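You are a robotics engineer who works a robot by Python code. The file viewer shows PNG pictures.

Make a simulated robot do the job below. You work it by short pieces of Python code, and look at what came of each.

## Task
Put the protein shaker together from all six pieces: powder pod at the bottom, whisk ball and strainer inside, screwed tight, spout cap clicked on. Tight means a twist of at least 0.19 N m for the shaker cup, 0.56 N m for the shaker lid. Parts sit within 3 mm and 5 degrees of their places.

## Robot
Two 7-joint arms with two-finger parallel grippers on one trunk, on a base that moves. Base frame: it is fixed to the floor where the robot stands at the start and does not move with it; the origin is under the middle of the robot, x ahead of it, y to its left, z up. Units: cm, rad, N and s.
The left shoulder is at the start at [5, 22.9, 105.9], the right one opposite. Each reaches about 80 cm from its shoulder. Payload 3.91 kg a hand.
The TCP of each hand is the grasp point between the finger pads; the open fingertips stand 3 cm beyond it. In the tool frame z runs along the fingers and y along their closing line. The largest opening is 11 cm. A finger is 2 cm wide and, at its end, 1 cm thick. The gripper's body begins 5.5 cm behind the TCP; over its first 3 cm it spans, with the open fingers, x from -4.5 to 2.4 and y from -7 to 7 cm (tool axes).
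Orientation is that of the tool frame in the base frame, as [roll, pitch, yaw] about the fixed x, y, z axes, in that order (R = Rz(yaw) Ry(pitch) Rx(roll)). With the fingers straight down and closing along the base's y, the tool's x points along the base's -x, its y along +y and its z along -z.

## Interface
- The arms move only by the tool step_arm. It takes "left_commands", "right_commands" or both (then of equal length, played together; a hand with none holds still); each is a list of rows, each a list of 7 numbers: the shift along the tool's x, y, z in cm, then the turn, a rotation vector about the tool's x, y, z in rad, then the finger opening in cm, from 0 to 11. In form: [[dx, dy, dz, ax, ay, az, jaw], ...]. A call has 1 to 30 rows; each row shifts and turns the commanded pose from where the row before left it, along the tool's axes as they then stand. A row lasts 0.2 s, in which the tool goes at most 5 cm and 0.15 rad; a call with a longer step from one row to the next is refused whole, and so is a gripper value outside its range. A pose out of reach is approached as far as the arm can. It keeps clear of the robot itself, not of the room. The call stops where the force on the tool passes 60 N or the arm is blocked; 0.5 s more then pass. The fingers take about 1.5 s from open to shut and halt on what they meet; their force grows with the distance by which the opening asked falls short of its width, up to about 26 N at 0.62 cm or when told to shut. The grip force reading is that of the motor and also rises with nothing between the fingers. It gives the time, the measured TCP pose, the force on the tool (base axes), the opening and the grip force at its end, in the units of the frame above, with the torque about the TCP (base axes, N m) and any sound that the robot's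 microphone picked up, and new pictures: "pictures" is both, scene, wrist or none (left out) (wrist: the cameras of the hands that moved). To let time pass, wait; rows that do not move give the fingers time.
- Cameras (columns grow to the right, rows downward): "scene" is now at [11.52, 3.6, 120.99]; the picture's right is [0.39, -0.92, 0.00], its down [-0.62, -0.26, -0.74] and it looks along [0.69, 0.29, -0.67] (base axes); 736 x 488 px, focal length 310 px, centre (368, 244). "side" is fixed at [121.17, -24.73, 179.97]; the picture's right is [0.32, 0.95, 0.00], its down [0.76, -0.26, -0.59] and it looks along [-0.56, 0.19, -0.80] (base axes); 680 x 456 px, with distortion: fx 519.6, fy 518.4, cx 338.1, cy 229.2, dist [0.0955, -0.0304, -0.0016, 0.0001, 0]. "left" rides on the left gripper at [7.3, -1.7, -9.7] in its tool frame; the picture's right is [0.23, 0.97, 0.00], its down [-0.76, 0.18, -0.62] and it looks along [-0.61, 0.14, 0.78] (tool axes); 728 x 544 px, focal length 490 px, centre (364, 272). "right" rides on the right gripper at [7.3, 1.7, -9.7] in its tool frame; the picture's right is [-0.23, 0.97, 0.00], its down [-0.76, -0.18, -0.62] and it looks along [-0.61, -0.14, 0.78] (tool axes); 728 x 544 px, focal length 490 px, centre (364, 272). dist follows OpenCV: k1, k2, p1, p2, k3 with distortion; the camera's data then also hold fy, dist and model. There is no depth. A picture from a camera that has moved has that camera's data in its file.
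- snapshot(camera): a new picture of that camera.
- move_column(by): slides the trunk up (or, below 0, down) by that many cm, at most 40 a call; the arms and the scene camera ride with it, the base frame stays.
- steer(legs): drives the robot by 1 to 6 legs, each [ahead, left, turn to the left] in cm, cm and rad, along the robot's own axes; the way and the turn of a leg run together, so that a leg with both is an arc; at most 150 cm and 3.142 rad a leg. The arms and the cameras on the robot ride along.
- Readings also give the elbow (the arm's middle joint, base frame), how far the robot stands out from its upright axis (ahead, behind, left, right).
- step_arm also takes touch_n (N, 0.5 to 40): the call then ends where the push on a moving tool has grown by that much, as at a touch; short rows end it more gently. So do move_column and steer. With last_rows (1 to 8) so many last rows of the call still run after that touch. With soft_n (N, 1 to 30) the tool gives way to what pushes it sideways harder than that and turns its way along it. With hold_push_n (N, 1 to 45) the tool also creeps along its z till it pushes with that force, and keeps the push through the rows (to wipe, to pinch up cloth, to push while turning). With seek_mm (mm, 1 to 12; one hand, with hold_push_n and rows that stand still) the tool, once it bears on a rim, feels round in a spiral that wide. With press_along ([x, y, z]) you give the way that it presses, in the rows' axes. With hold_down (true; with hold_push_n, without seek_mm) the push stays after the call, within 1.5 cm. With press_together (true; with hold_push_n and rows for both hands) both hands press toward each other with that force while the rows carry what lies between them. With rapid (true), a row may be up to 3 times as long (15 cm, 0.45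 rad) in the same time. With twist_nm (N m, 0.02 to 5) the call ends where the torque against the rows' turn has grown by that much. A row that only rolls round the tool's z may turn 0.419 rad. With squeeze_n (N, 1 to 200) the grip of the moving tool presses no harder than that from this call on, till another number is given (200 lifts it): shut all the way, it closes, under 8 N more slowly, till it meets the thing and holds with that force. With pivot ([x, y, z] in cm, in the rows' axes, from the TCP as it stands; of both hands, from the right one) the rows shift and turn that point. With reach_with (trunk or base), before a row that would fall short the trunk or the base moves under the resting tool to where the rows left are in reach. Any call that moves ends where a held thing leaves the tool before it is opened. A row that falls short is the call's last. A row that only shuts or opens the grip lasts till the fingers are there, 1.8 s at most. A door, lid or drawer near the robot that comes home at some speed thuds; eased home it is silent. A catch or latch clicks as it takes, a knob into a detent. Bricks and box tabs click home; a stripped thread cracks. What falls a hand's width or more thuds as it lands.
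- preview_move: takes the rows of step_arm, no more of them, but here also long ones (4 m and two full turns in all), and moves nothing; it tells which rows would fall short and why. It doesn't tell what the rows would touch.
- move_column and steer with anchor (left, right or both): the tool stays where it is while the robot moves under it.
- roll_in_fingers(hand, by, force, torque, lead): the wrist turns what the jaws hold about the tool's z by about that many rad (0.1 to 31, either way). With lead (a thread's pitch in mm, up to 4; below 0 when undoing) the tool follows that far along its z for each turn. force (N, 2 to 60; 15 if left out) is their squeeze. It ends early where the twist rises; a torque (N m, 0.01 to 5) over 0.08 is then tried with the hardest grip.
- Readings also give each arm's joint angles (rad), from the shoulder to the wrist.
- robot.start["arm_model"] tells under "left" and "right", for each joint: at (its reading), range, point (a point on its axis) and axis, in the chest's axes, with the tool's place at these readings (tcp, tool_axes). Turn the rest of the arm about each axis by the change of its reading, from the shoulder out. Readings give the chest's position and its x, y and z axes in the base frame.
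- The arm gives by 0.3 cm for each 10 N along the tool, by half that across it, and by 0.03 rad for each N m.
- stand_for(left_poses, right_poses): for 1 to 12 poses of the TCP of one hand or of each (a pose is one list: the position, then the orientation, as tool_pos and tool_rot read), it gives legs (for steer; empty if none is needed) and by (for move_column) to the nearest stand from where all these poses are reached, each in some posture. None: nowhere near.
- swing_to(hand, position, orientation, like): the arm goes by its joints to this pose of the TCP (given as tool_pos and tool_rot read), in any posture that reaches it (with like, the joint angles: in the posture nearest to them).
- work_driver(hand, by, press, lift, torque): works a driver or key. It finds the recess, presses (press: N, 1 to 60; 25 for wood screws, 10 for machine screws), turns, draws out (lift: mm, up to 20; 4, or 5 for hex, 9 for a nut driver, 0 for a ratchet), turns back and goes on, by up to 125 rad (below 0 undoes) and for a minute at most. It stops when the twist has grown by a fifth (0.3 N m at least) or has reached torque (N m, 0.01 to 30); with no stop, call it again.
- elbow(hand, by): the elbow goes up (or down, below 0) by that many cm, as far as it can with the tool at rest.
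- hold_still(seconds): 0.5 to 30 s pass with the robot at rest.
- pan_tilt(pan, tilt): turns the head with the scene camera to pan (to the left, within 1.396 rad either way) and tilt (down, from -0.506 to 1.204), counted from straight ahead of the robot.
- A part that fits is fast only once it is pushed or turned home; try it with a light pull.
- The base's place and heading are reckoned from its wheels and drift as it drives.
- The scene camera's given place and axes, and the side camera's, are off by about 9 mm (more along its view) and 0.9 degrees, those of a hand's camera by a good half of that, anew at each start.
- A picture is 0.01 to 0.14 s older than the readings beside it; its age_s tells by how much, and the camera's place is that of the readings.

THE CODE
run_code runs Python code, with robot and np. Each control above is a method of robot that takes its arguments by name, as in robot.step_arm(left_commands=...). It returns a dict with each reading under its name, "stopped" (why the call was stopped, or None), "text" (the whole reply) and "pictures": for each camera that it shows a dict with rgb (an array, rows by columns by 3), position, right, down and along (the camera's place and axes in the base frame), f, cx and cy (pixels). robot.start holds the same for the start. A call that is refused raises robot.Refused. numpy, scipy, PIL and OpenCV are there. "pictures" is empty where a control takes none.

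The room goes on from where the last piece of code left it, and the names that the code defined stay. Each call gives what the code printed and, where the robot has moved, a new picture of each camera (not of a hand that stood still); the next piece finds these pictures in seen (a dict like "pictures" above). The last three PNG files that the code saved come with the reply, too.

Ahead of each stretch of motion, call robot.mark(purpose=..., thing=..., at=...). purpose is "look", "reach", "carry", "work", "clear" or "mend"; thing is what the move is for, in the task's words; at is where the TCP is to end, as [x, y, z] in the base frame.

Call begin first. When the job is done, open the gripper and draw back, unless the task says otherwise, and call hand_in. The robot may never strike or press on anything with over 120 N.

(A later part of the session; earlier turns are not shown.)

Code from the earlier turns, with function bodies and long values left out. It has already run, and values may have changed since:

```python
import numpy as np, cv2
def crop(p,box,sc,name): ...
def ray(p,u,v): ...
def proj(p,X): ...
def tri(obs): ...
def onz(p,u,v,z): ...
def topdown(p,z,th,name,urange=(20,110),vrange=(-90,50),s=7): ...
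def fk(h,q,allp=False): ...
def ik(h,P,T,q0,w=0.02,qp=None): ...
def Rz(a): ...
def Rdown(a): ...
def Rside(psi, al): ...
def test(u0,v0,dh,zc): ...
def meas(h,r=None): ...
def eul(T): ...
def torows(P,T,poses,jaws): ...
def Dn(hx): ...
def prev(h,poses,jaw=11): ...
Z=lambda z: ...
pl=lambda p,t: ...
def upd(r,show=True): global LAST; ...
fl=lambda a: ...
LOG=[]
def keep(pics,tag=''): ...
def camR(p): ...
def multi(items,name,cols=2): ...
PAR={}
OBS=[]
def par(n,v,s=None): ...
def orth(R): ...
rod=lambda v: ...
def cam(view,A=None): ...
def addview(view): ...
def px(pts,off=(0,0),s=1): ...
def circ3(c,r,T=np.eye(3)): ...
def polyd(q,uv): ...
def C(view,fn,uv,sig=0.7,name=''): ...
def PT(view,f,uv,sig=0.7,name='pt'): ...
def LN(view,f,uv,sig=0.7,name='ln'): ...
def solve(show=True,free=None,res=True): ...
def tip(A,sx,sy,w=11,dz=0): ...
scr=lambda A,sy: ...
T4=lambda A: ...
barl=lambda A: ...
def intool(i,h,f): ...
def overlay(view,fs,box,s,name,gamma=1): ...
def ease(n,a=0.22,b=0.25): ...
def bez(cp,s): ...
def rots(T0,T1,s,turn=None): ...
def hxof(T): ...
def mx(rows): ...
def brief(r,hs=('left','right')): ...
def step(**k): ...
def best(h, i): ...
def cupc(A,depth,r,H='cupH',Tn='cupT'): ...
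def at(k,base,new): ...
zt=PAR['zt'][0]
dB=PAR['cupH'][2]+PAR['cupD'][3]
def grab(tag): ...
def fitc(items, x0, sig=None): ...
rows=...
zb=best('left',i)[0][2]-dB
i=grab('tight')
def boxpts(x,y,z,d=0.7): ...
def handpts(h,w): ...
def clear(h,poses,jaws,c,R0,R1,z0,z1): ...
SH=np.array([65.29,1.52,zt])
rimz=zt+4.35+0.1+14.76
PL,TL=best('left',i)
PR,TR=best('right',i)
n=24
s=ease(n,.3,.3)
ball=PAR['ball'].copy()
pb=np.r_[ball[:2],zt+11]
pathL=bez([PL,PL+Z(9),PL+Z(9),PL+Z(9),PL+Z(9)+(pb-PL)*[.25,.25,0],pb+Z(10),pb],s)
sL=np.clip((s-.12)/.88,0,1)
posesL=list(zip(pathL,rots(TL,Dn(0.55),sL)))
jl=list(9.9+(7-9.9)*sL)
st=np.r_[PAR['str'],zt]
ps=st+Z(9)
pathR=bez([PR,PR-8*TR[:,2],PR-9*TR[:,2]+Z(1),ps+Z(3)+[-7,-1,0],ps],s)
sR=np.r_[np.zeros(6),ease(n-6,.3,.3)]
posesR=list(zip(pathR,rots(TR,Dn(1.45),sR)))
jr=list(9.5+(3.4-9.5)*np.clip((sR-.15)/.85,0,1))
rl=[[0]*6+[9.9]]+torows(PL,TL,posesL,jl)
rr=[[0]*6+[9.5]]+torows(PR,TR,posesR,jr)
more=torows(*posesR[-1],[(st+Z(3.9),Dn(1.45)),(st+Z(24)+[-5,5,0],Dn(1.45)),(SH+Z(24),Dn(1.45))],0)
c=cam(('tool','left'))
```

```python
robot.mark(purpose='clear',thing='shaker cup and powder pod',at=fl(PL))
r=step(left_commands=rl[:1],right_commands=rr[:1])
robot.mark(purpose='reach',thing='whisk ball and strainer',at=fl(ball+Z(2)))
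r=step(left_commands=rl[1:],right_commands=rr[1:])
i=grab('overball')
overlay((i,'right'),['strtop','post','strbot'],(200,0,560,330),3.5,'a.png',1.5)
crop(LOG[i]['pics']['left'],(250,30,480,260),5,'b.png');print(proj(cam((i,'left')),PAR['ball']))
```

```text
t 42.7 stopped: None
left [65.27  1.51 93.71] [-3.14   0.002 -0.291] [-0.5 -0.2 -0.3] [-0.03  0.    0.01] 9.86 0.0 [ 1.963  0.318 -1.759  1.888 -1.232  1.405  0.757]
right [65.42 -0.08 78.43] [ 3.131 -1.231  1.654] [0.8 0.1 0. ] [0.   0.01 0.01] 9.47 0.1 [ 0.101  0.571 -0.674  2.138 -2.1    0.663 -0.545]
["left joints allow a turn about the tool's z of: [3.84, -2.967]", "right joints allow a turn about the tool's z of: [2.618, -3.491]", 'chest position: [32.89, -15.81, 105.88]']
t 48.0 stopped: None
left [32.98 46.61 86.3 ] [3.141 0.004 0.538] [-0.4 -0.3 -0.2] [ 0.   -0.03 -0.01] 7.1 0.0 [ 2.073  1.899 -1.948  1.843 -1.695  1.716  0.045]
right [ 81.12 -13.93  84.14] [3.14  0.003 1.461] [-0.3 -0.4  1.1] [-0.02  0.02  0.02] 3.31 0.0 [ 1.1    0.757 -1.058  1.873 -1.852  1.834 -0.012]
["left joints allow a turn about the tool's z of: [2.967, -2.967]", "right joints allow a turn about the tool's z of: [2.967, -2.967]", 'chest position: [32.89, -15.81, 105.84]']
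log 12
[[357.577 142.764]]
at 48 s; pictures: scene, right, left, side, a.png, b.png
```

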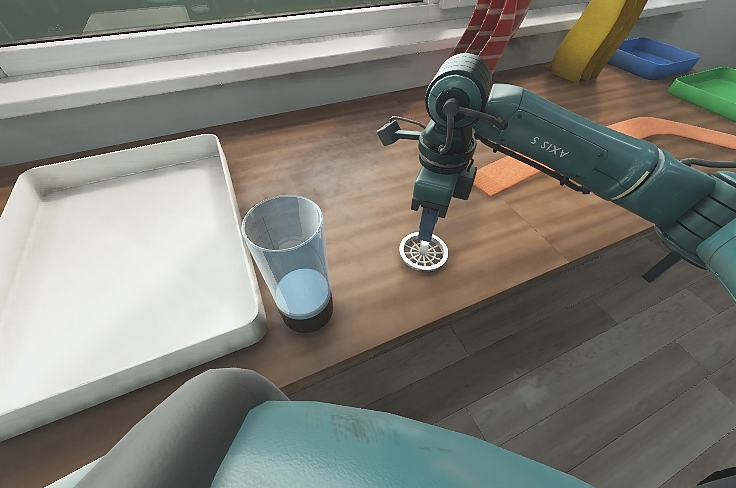

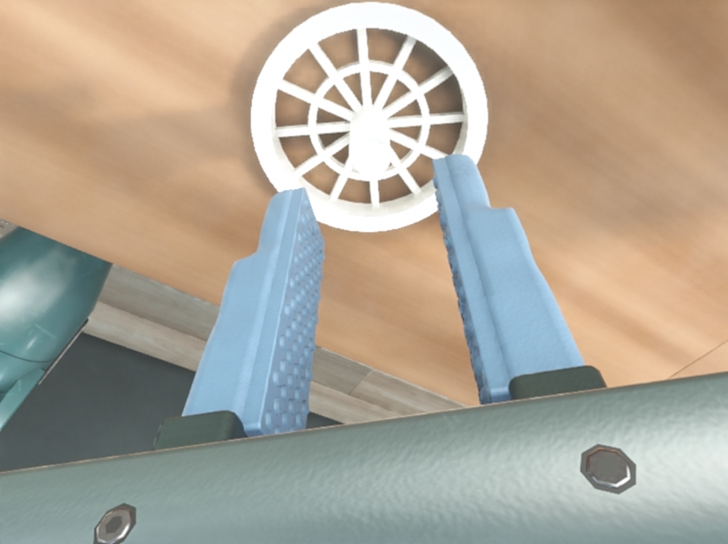

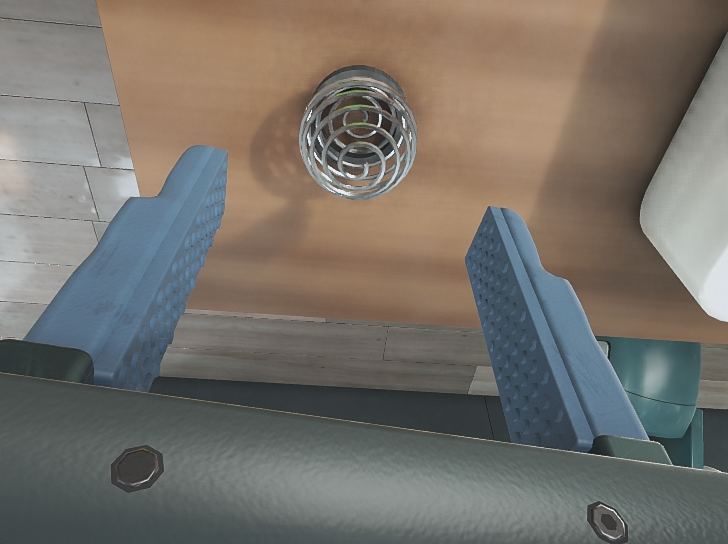

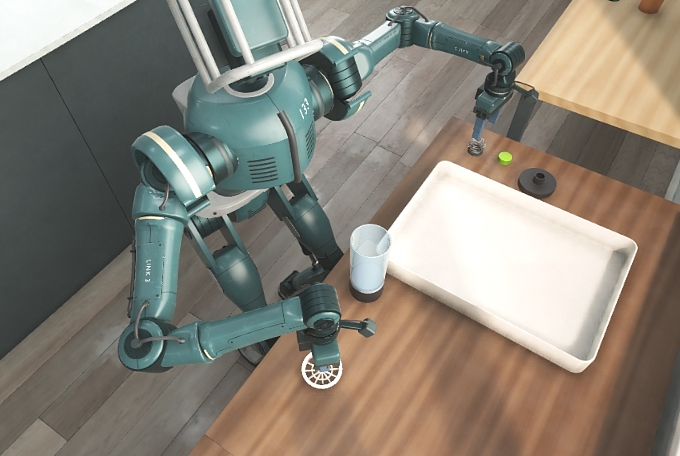

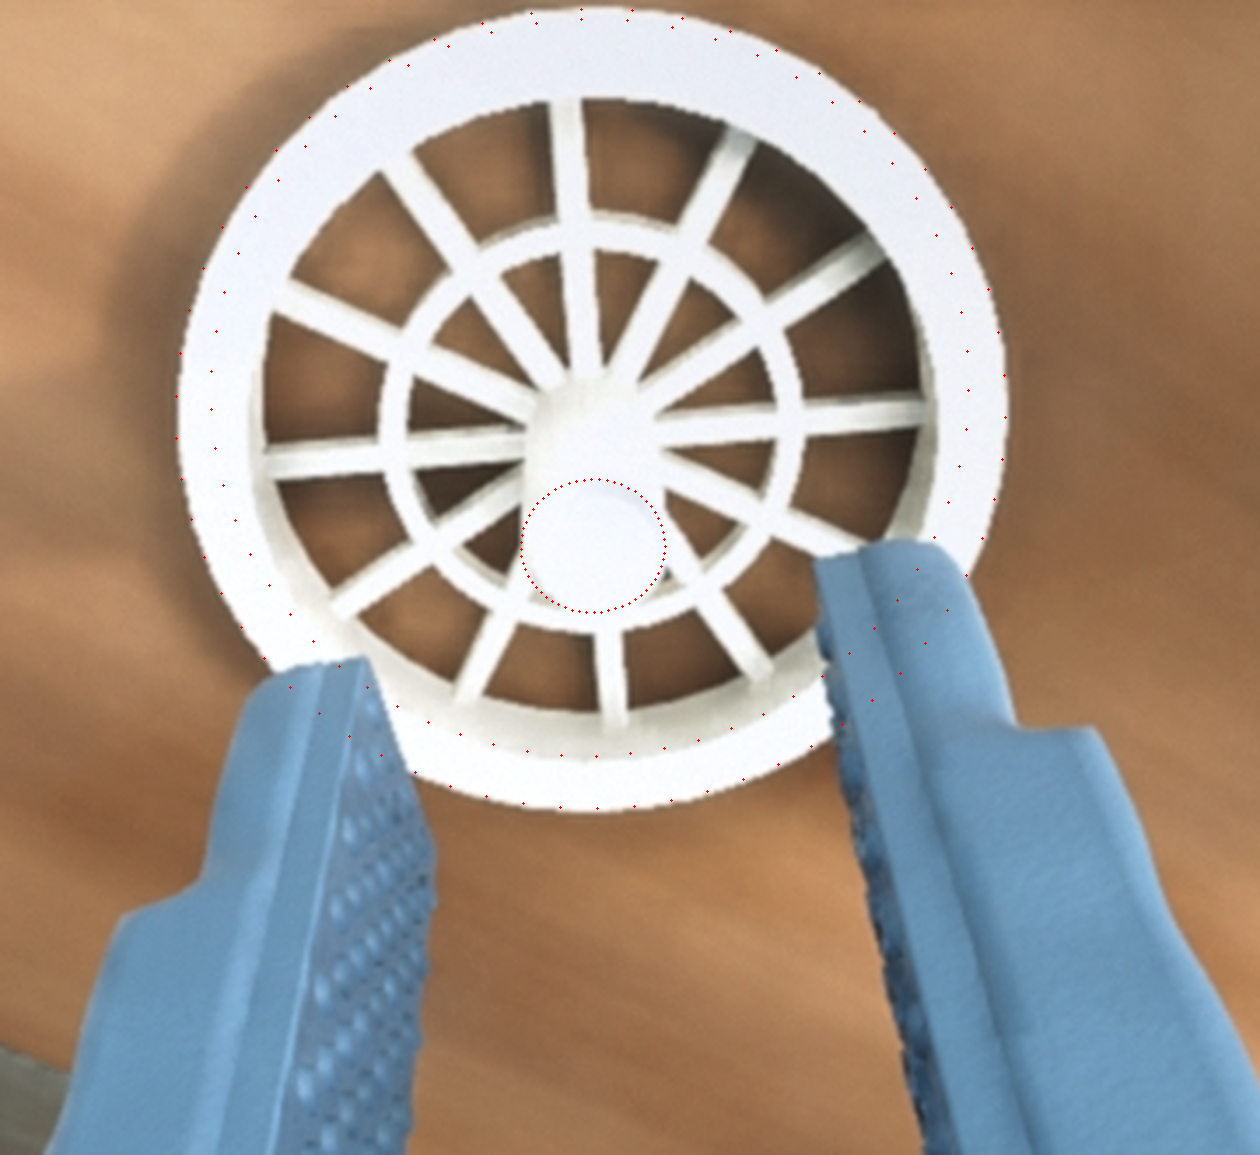

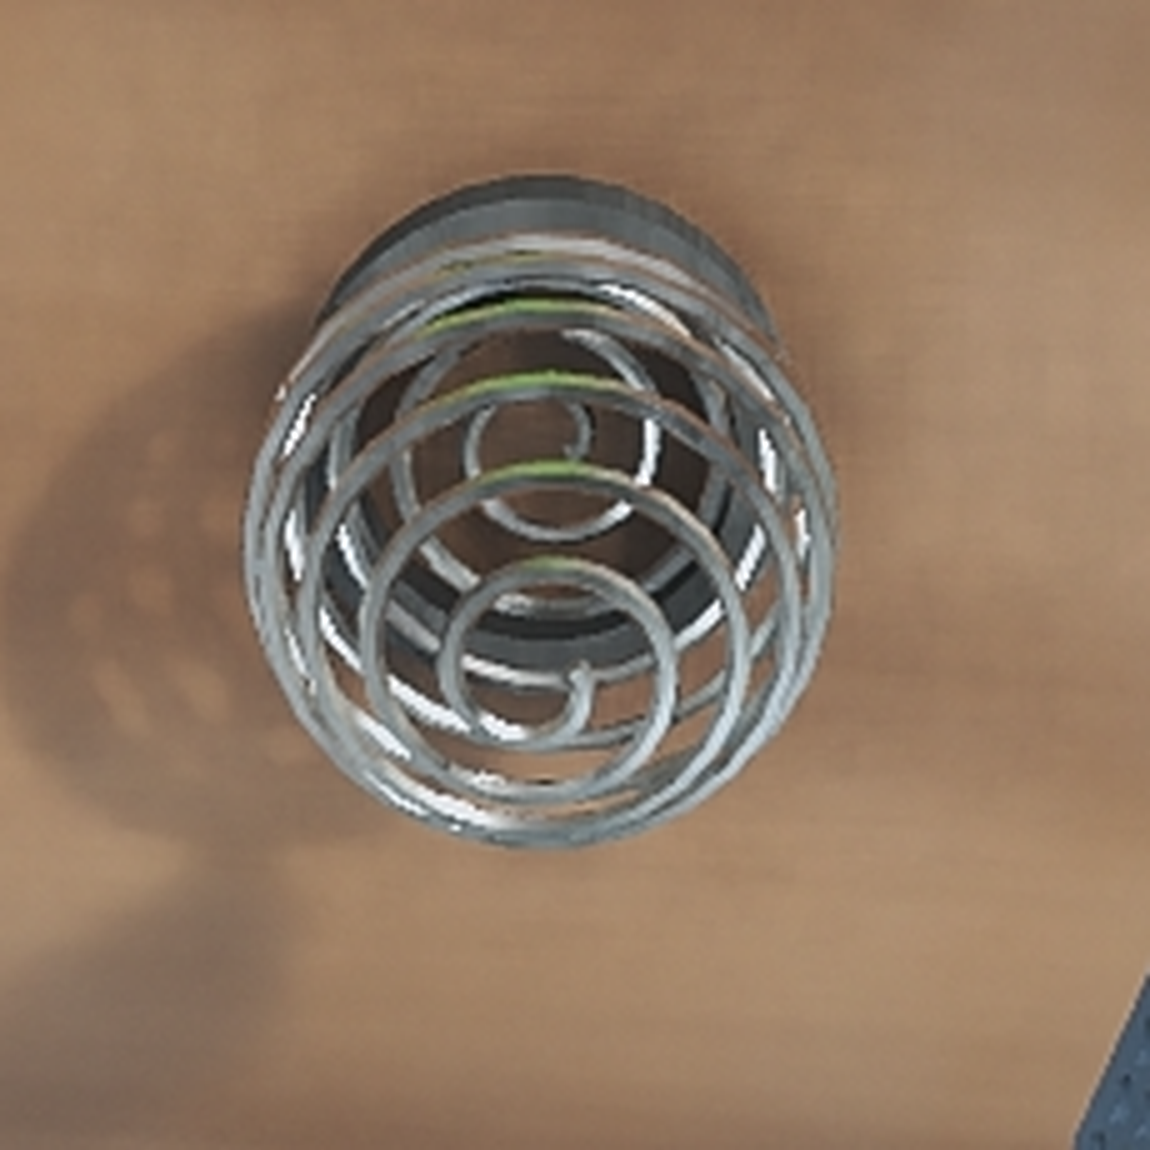

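```python
par('ballR',2.4)
def SP(view,f,uv,sig=.8):
    addview(view)
    def g(A,p):
        c,R=f(A);d=np.array([ray(p,*q)[1] for q in uv]);e=c-p['position'];D=np.linalg.norm(e)
        return (np.arccos(np.clip(d@e/D,-1,1))-np.arcsin(R/D))*p['f']
    OBS.append((view,'sphere',g,sig))
SP((12,'left'),lambda A:(A['ball'],A['ballR'][0]),px([(243,545),(278,392),(380,280),(550,231),(700,280),(800,390),(839,530),(800,705),(690,815),(550,852),(400,812),(290,700)],(250,30),5))
v=(12,'right');o=((200,0),3.5)
C(v,'strtop',px([(177,420),(222,225),(350,85),(600,6),(820,72),(960,220),(1009,410),(985,540),(780,768),(590,812),(420,778),(220,595)],*o));C(v,'post',px([(521,548),(595,480),(667,545),(595,613)],*o),1.5)
par('sh',SH[:2]);par('rimz',rimz)
solve(['m_left','m_right','zt','ball','ballR','str','strD','post','lid','cap'])
print(best('left',12)[0],eul(best('left',12)[1]),PAR['n_12_left'],best('right',12)[0],eul(best('right',12)[1]),PAR['n_12_right'])
c=cam((12,'left'));e=onz(c,250+548/5,30+175/5,PAR['zt'][0]);R_=np.linalg.norm(e[:2]-PAR['ball'][:2]);print('ring R',R_,[(h,np.linalg.norm(onz(c,250+548/5,30+198/5,PAR['zt'][0]+h)[:2]-PAR['ball'][:2]).round(2)) for h in (.4,.6,.8,1)])
fs=[([*SH[:2],zt],3.9),([*SH[:2],rimz],4.25)]
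overlay((12,'scene'),fs,(230,180,360,345),7,'a.png');overlay((12,'side'),fs,(335,215,400,315),10,'c.png')
```

```text
cost 189.4 n 613
m_left [ 0.319 -0.285  0.626 -0.004 -0.005  0.001] +- [0.016 0.038 0.058 0.001 0.001 0.001]
m_right [-0.356 -0.238  0.853 -0.011  0.002  0.001] +- [0.017 0.038 0.057 0.002 0.001 0.001]
zt [75.182] +- [0.051]
str [ 80.943 -14.088] +- [0.042 0.054]
lid [49.284 55.441] +- [0.078 0.112]
cap [38.368 52.045] +- [0.085 0.12 ]
ball [32.583 46.13  77.391] +- [0.069 0.066 0.115]
strD [4.305 0.817] +- [0.016 0.053]
post [0.697 2.628] +- [0.02  0.068]
ballR [2.286] +- [0.018]
[((3, 'right'), 'powder', 1.7), ((3, 'left'), 'strtop', 1.7), (('tool', 'right'), 'ln', 1.5), ((4, 'left'), 'podsh', 1.7), ((5, 'right'), 'bot2', 1.4)]
[32.99  46.533 86.227] [3.141 0.006 0.538] [-0.007  0.01   0.003 -0.    -0.    -0.   ] [ 81.138 -13.89   84.2  ] [3.14  0.003 1.461] [-0.012 -0.011  0.023  0.    -0.    -0.   ]
ring R 2.143685932178665 [(0.4, np.float64(2.09)), (0.6, np.float64(2.15)), (0.8, np.float64(2.21)), (1, np.float64(2.27))]
at 48 s; pictures: a.png, c.png
```

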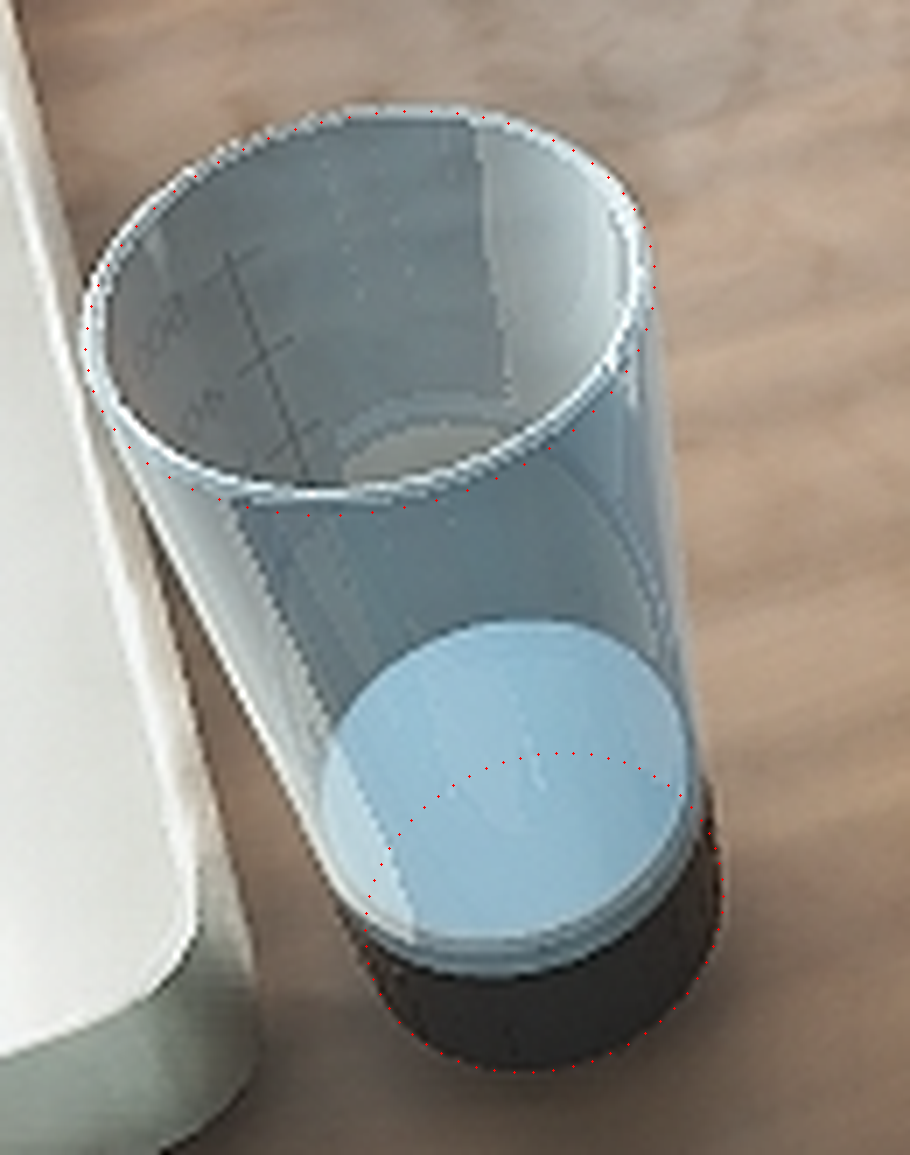

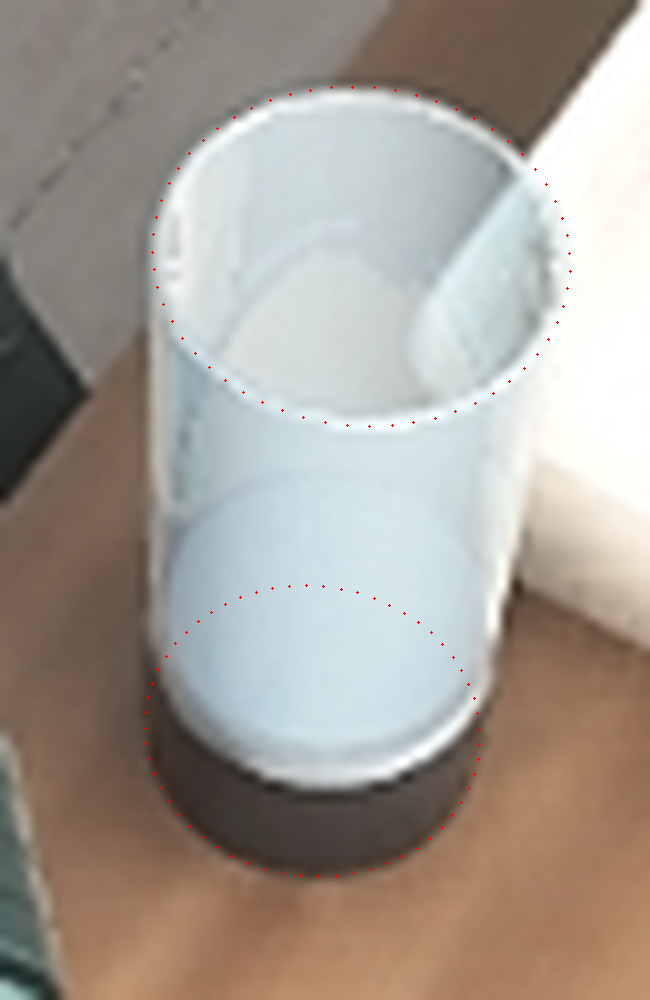

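```python
zt=PAR['zt'][0]
PL,TL=best('left',12);PR,TR=best('right',12)
gb=np.r_[PAR['ball'][:2],zt+2.27+2.25];gs=np.r_[PAR['str'],zt+3.85]
n=7;s=ease(n,.35,.55)
rl=torows(PL,TL,list(zip(bez([PL,gb+Z(4.5),gb+Z(3),gb],s),rots(TL,Dn(0.54),s))),list(np.linspace(7,6,n)))+[[0]*7]
rr=torows(PR,TR,list(zip(bez([PR,gs+Z(3.5),gs],s),rots(TR,Dn(1.46),s))),list(np.linspace(3.3,2.8,n)))+[[0]*7]
r=step(left_commands=rl,right_commands=rr,squeeze_n=12);print(gb,gs)
i=grab('gripball')
overlay((i,'right'),['strtop','post'],(180,30,560,400),3.2,'a.png',1.5)
```

```text
t 51.4 stopped: None
left [32.49 46.12 79.53] [-3.139 -0.006  0.539] [ 0.2 -0.2 -0.3] [ 0.   -0.02  0.  ] 4.46 10.3 [ 1.99   1.92  -2.091  1.845 -1.742  1.482  0.049]
right [ 80.9  -14.11  78.94] [-3.141  0.001  1.461] [ 0.  -0.5  0.5] [0.01 0.04 0.  ] 1.32 10.9 [ 1.033  0.777 -1.141  1.857 -1.922  1.705 -0.028]
["left joints allow a turn about the tool's z of: [2.967, -2.967]", "right joints allow a turn about the tool's z of: [3.142, -2.967]", 'chest position: [32.89, -15.81, 105.89]']
[32.583 46.13  79.702] [ 80.943 -14.088  79.032]
log 13
at 51 s; pictures: scene, right, left, side, a.png
```

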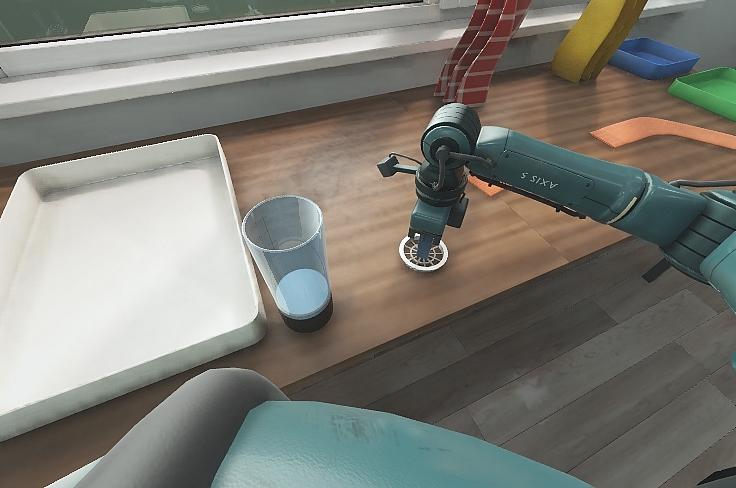

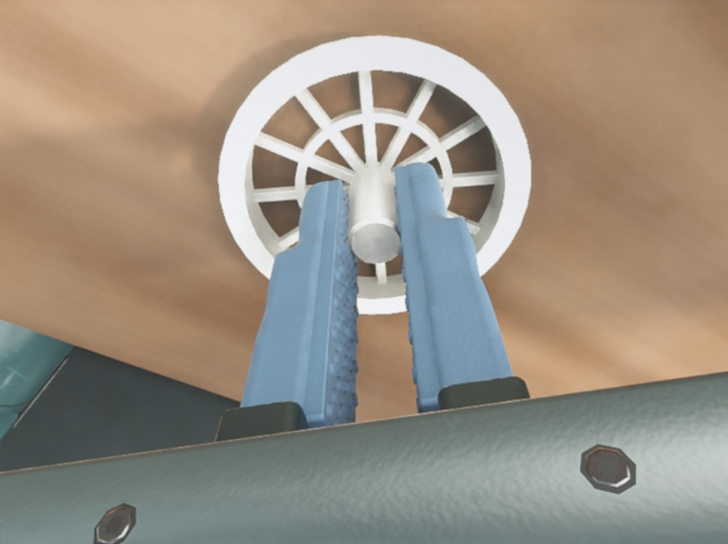

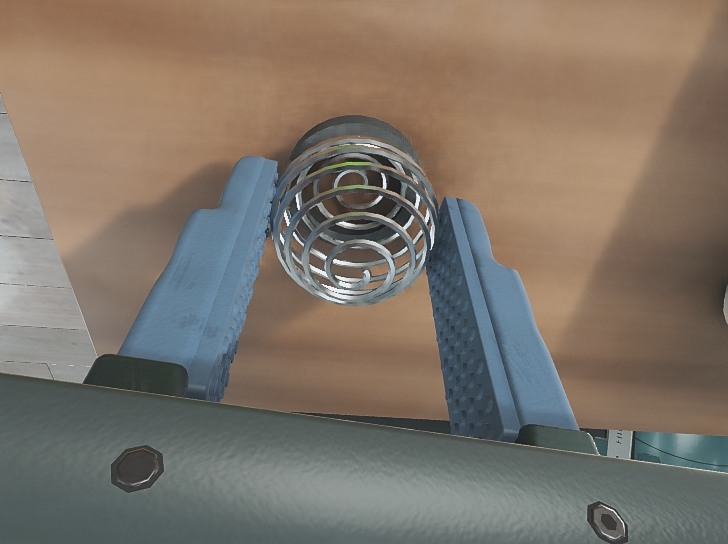

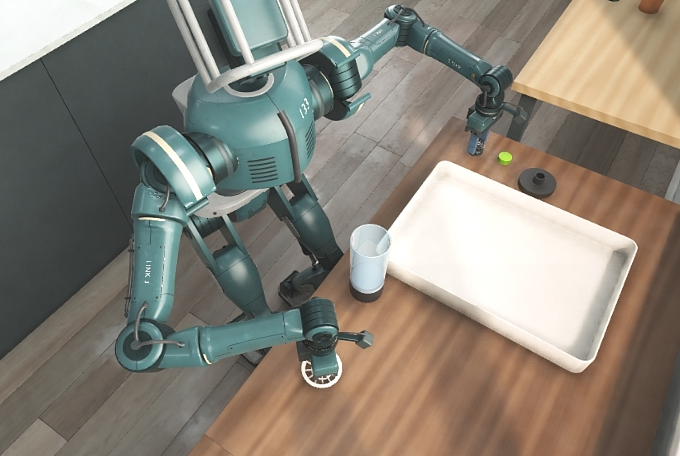

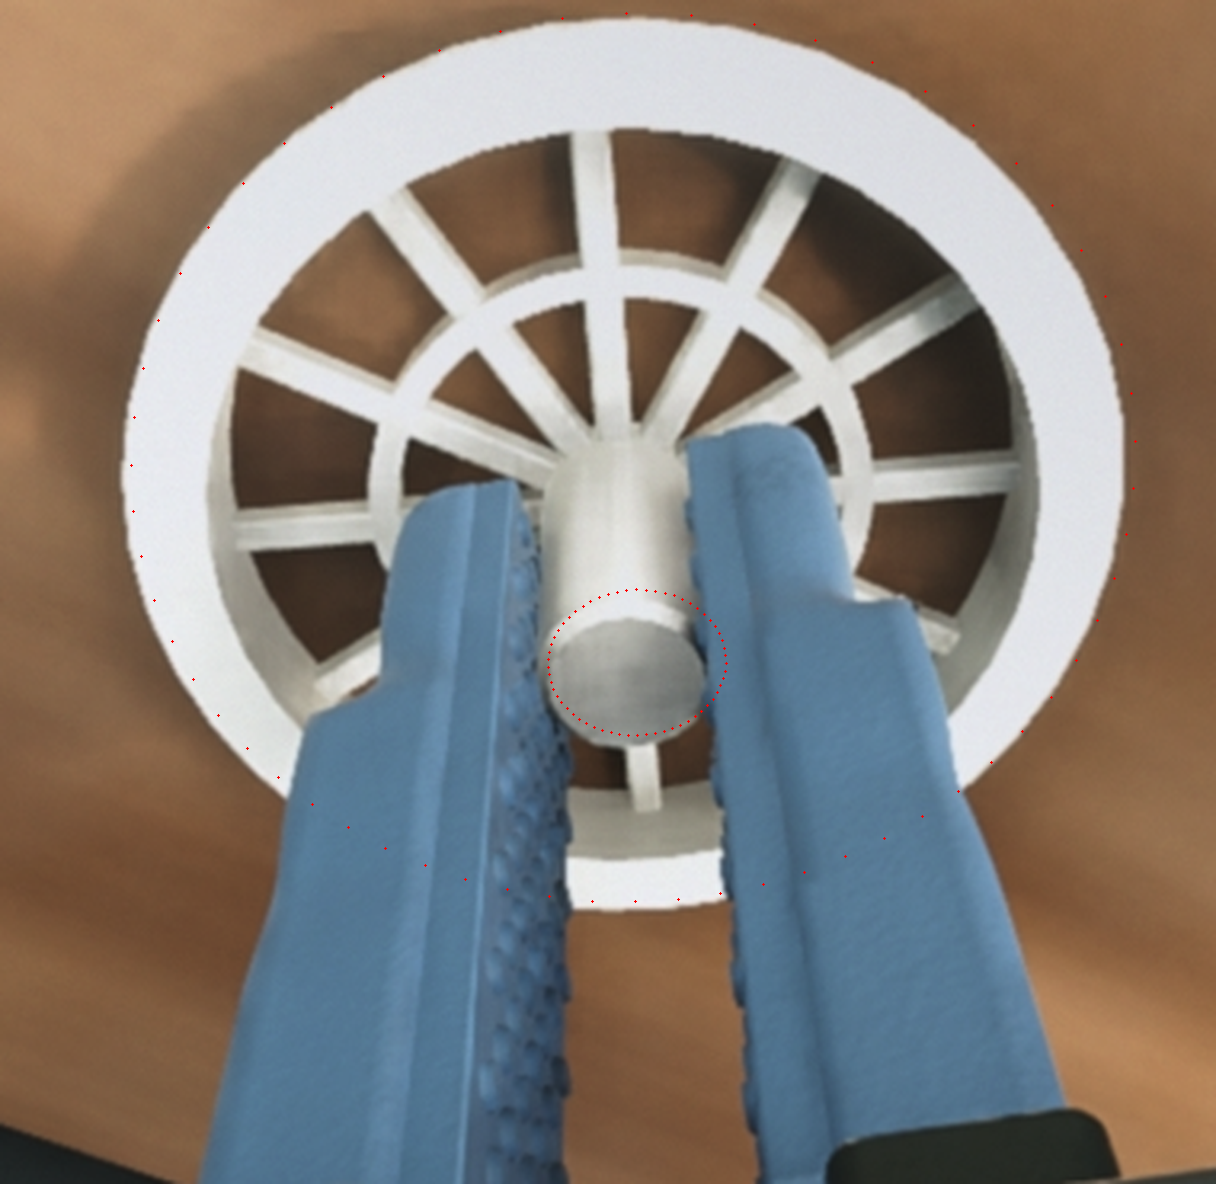

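```python
PL,TL=best('left',13)
tg=np.r_[SH[:2],rimz+6.0]
n=23;s=ease(n,.28,.33)
path=bez([PL,PL+Z(12),PL+Z(20),tg+Z(4)+(PL-tg)*[.15,.15,0],tg+Z(3),tg],s)
print(np.array([(np.linalg.norm((p-SH)[:2]),p[2]-4.4) for p in path]).T.round(1))
rl=torows(PL,TL,list(zip(path,rots(TL,Dn(1.1),np.clip((s-.06)/.94,0,1)))),0);print(mx(rl))
t=robot.preview_move(left_commands=rl)['text'];print(t)
if t.startswith('every'):
    robot.mark(purpose='carry',thing='whisk ball',at=fl(np.r_[SH[:2],rimz+0.6]))
    r=step(left_commands=rl);print(tg)
    i=grab('ballhover')
    overlay((i,'left'),[([*SH[:2],rimz],4.25)],(200,0,530,330),3.5,'a.png',1.5)
```

```text
[[55.2 55.2 55.2 54.9 54.1 52.1 48.9 45.2 41.3 37.4 33.3 29.2 25.1 21.  16.8 12.7  9.1  6.1  3.6  1.7  0.5  0.   0. ]
 [75.5 76.5 78.1 80.3 83.1 86.1 88.7 90.8 92.3 93.6 94.7 95.6 96.4 97.  97.5 97.8 98.  98.  97.8 97.5 96.9 96.3 96. ]]
(23, np.float64(4.18), np.float64(0.037))
every row is in reach
t 56.2 stopped: None
left [ 65.43   1.59 100.47] [-3.139  0.001  1.103] [ 0.3  0.1 -0.5] [0.04 0.02 0.  ] 4.46 9.8 [ 2.066  0.321 -1.676  1.805 -1.1    1.524  2.091]
right [ 80.91 -14.11  78.94] [-3.141  0.001  1.461] [-0.9 -0.2  0.3] [-0.03 -0.01  0.  ] 1.32 11.0 [ 1.033  0.777 -1.141  1.857 -1.92   1.705 -0.028]
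["left joints allow a turn about the tool's z of: [5.236, -1.745]", 'chest position: [32.89, -15.81, 105.88]']
[ 65.29    1.52  100.387]
log 14
at 56 s; pictures: scene, left, side, a.png
```

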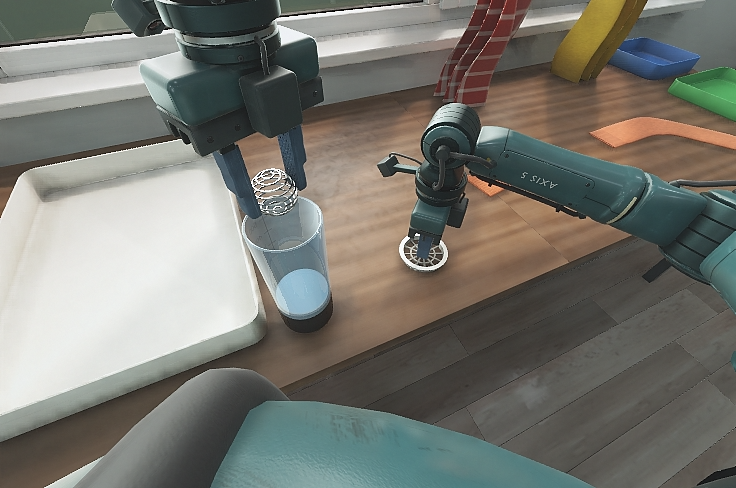

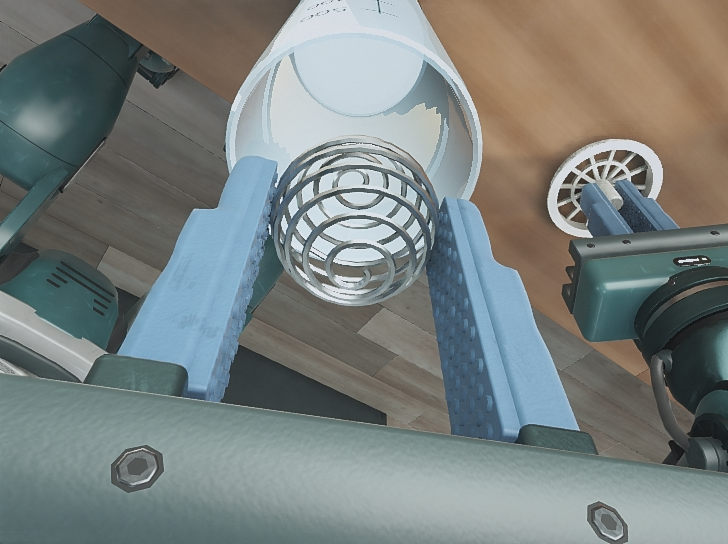

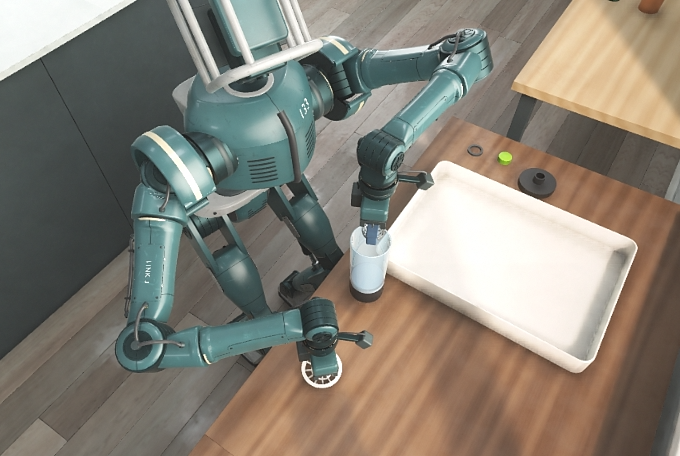

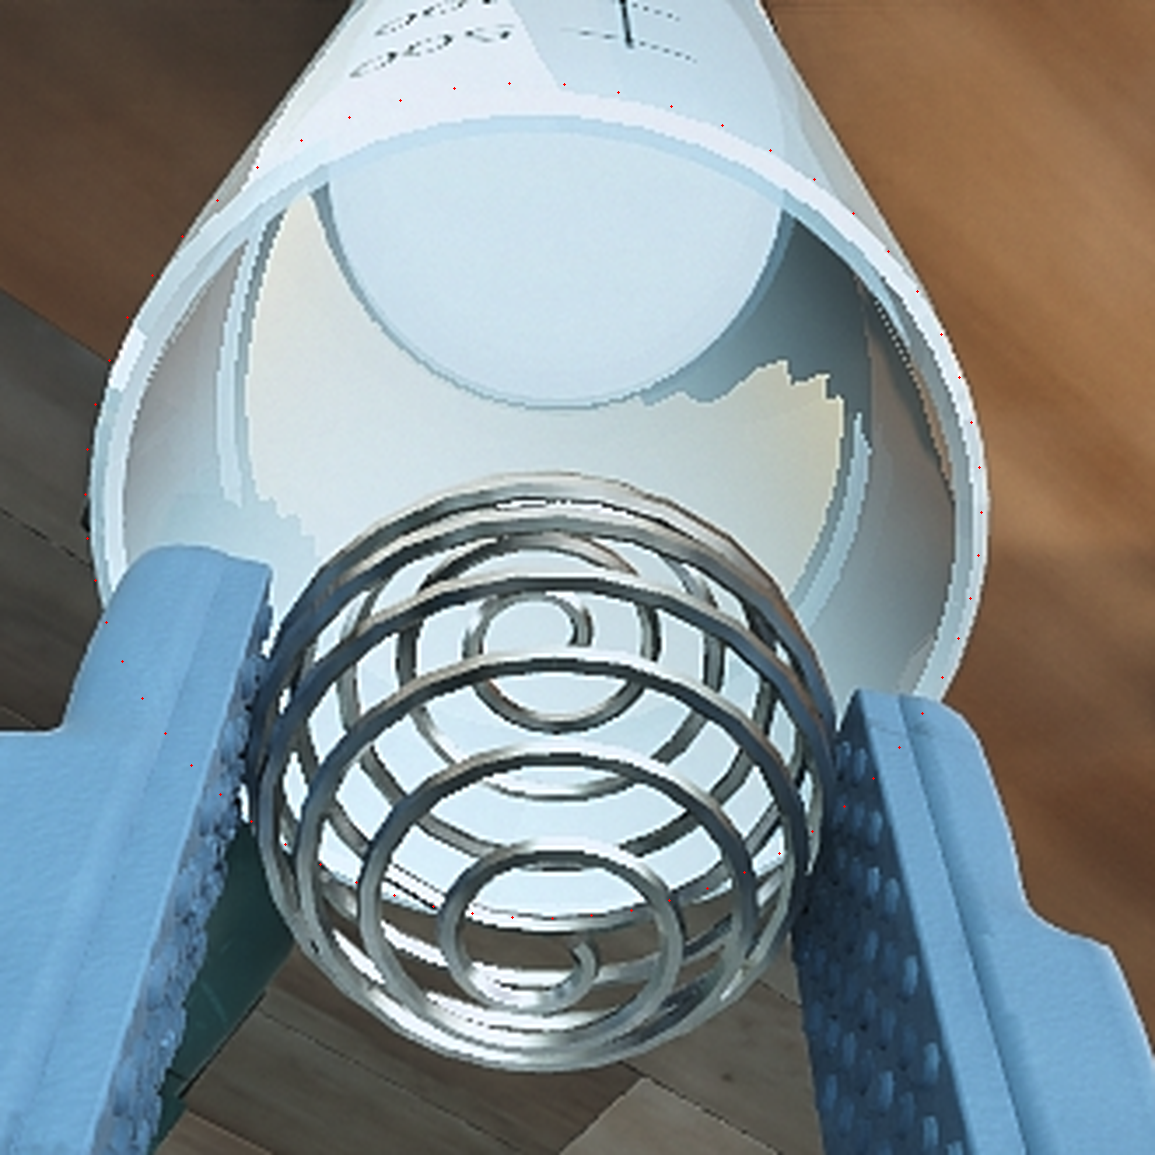

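```python
v=(14,'left');o=((200,0),3.5)
uv=px([(90,480),(112,362),(170,250),(560,90),(700,118),(820,185),(930,300),(980,420),(989,520),(975,620),(945,697),(100,610)],*o)
x=fitc([(v,lambda x:(x,4.25),uv)],[*SH[:2],rimz],[1,1,.05])
PL,TL=best('left',14);print(PL)
tg=np.r_[(x[:2]+SH[:2])/2,rimz+0.65]
n=7;s=ease(n,.35,.55)
r=step(left_commands=torows(PL,TL,list(zip(bez([PL,tg+Z(4),tg],s),rots(TL,Dn(1.1),s))),0)+[[0]*6+[5.0]]+[[0]*6+[5.0]])
i=grab('balldrop')
```

```text
fit [65.339  1.506 94.512] rms 0.91 sd [0.013 0.02  0.058]
[ 65.458   1.574 100.512]
t 58.3 stopped: None
left [65.31  1.59 95.08] [-3.139 -0.001  1.101] [-0.2 -1.  -0.1] [-0.05  0.01 -0.01] 4.96 0.1 [ 1.986  0.321 -1.745  1.878 -1.203  1.422  2.138]
right [ 80.9  -14.11  78.94] [-3.141  0.001  1.461] [ 0.5 -0.2  0. ] [ 0.   -0.01 -0.01] 1.32 10.7 [ 1.033  0.777 -1.141  1.857 -1.922  1.705 -0.028]
["left joints allow a turn about the tool's z of: [5.236, -1.571]", 'chest position: [32.89, -15.81, 105.88]', 'heard: thud']
log 15
at 58 s; pictures: scene, left, side
```

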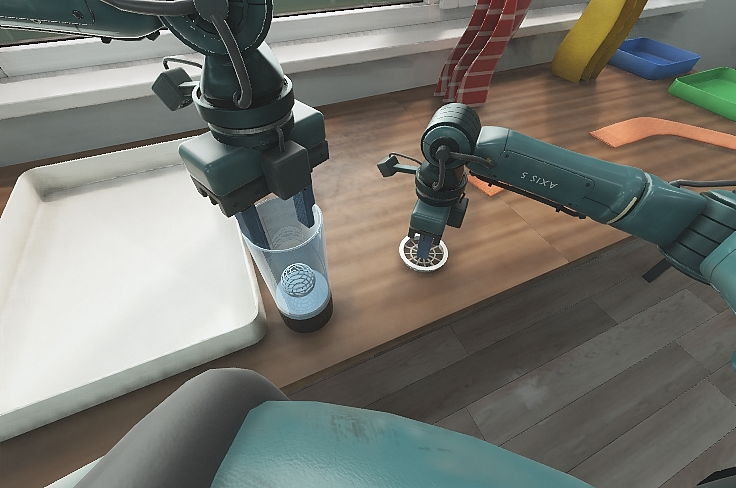

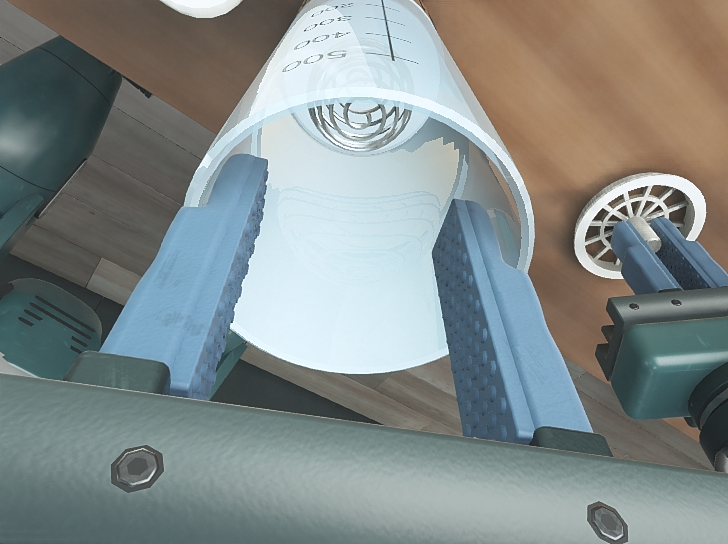

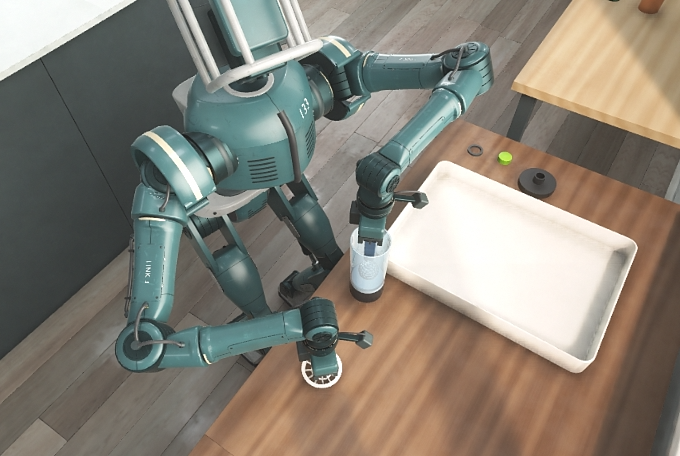

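```python
rimz=94.45;SH[:2]=[65.32,1.51]
o=((180,30),3.2)
uvs=px([(122,470),(160,300),(270,150),(440,50),(630,18),(830,50),(980,142),(1090,290),(1125,460),(1095,620),(1010,740),(640,910),(250,765),(150,615)],*o)
strH=fitc([(('tool','right'),lambda x:(x,4.305),uvs)],[0,0,best('right',13)[0][2]-zt-0.817],[1,1,.06])
PL,TL=best('left',15);PR,TR=best('right',15)
n=24;s=ease(n,.3,.3)
pl0=np.r_[PAR['lid'],zt+10]
pathL=bez([PL,PL+Z(9),PL+Z(9),PL+Z(8),PL+Z(7)+(pl0-PL)*[.25,.25,0],pl0+Z(10),pl0],s)
sL=np.clip((s-.14)/.86,0,1);posesL=list(zip(pathL,rots(TL,Dn(2.4),sL)));jl=list(5+6*np.clip(sL*1.25,0,1))
Tst=Dn(1.46);tg=np.r_[SH[:2],rimz+0.817+0.8]-Tst@strH
sR=np.r_[0,0,ease(n-2,.25,.4)]
pathR=bez([PR,PR+Z(16),PR+Z(25),tg+Z(4)+(PR-tg)*[.3,.3,0],tg+Z(2.5),tg],sR);posesR=list(zip(pathR,rots(TR,Tst,sR)))
print(clear('left',posesL,jl,SH,3.9,4.25,zt+4.4,rimz),np.linalg.norm((pathL-SH)[:7,:2],axis=1),pathL[:7,2]-3)
cl=np.array([(np.linalg.norm((p-SH)[:2]),p[2]-3.8-rimz) for p in pathR]);print(cl.T.round(1));print(np.linalg.norm((pathL-pathR)[:,:2],axis=1).round(0))
rl=torows(PL,TL,posesL,jl);rr=torows(PR,TR,posesR,0);print(mx(rl),mx(rr))
t=robot.preview_move(left_commands=rl,right_commands=rr)['text'];print(t)
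ok=all(d>11.5 or h>0.7 for d,h in cl) and all(np.linalg.norm((p-SH)[:2])<0.25 or p[2]-3>rimz+0.7 or np.linalg.norm((p-SH)[:2])>14 for p in pathL);print(ok)
if t.startswith('every') and ok:
    robot.mark(purpose='carry',thing='strainer',at=fl(tg-Z(1.45)))
    r=step(left_commands=rl,right_commands=rr);print(pl0,tg)
    i=grab('strhover')
    overlay((i,'right'),[([*SH[:2],rimz],4.25),([*SH[:2],rimz-13.66],3.65)],(180,0,560,370),3.2,'a.png',1.8)
    overlay((i,'left'),['lidtop','lidbot','spout'],(200,0,530,330),3.5,'b.png',0.7)
```

```text
fit [ 0.055 -0.006  2.97 ] rms 0.56 sd [0.012 0.011 0.03 ]
[[-1.7 -1.3  0.1  2.   4.4  5.2  4.9  6.   8.9 12.7 16.7 20.1 23.3 26.8 30.2 33.6 37.  40.1 42.7 44.7 46.  46.5 46.6 46.6]
 [17.1 17.9 19.3 21.3 23.7 24.5 24.1 23.5 22.9 22.1 21.3 20.5 19.5 18.5 17.5 16.3 14.9 13.5 12.1 10.7  9.3  8.1  7.3  7. ]] [0.056 0.056 0.058 0.08  0.538 3.361 6.961] [92.278 93.113 94.504 96.452 98.885 99.677 99.328]
[[ 22.1  22.1  22.1  22.1  22.   22.   22.   21.8  21.5  20.8  19.8  18.3  16.3  13.9  11.4   8.8   6.5   4.5   2.9   1.6   0.7   0.2   0.1   0.1]
 [-19.2 -19.2 -19.  -18.3 -17.1 -15.4 -13.2 -10.5  -7.8  -5.2  -2.8  -0.6   1.2   2.4   3.2   3.5   3.5   3.3   2.9   2.5   1.9   1.4   0.9   0.8]]
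[22. 22. 22. 22. 23. 25. 28. 32. 35. 38. 41. 44. 46. 47. 49. 50. 52. 53. 55. 55. 56. 56. 56. 56.]
(24, np.float64(4.01), np.float64(0.09)) (24, np.float64(2.68), np.float64(0.0))
every row is in reach
True
t 63.5 stopped: None
left [49.13 55.65 85.12] [-3.141  0.001  2.4  ] [-0.2 -0.2 -0.5] [ 0.   -0.01 -0.03] 11.04 0.0 [ 1.827  1.23  -2.012  1.15  -1.408  1.426  1.829]
right [65.59  1.54 99.18] [-3.135 -0.007  1.461] [0.6 0.4 0.1] [ 0.04  0.02 -0.01] 1.32 10.3 [ 1.82   0.255 -1.449  1.78  -1.293  1.689  0.555]
["left joints allow a turn about the tool's z of: [4.712, -1.047]", "right joints allow a turn about the tool's z of: [3.316, -3.491]", 'chest position: [32.89, -15.81, 105.91]']
[49.284 55.441 85.182] [65.32   1.455 99.037]
log 16
at 64 s; pictures: scene, right, left, side, a.png, b.png
```

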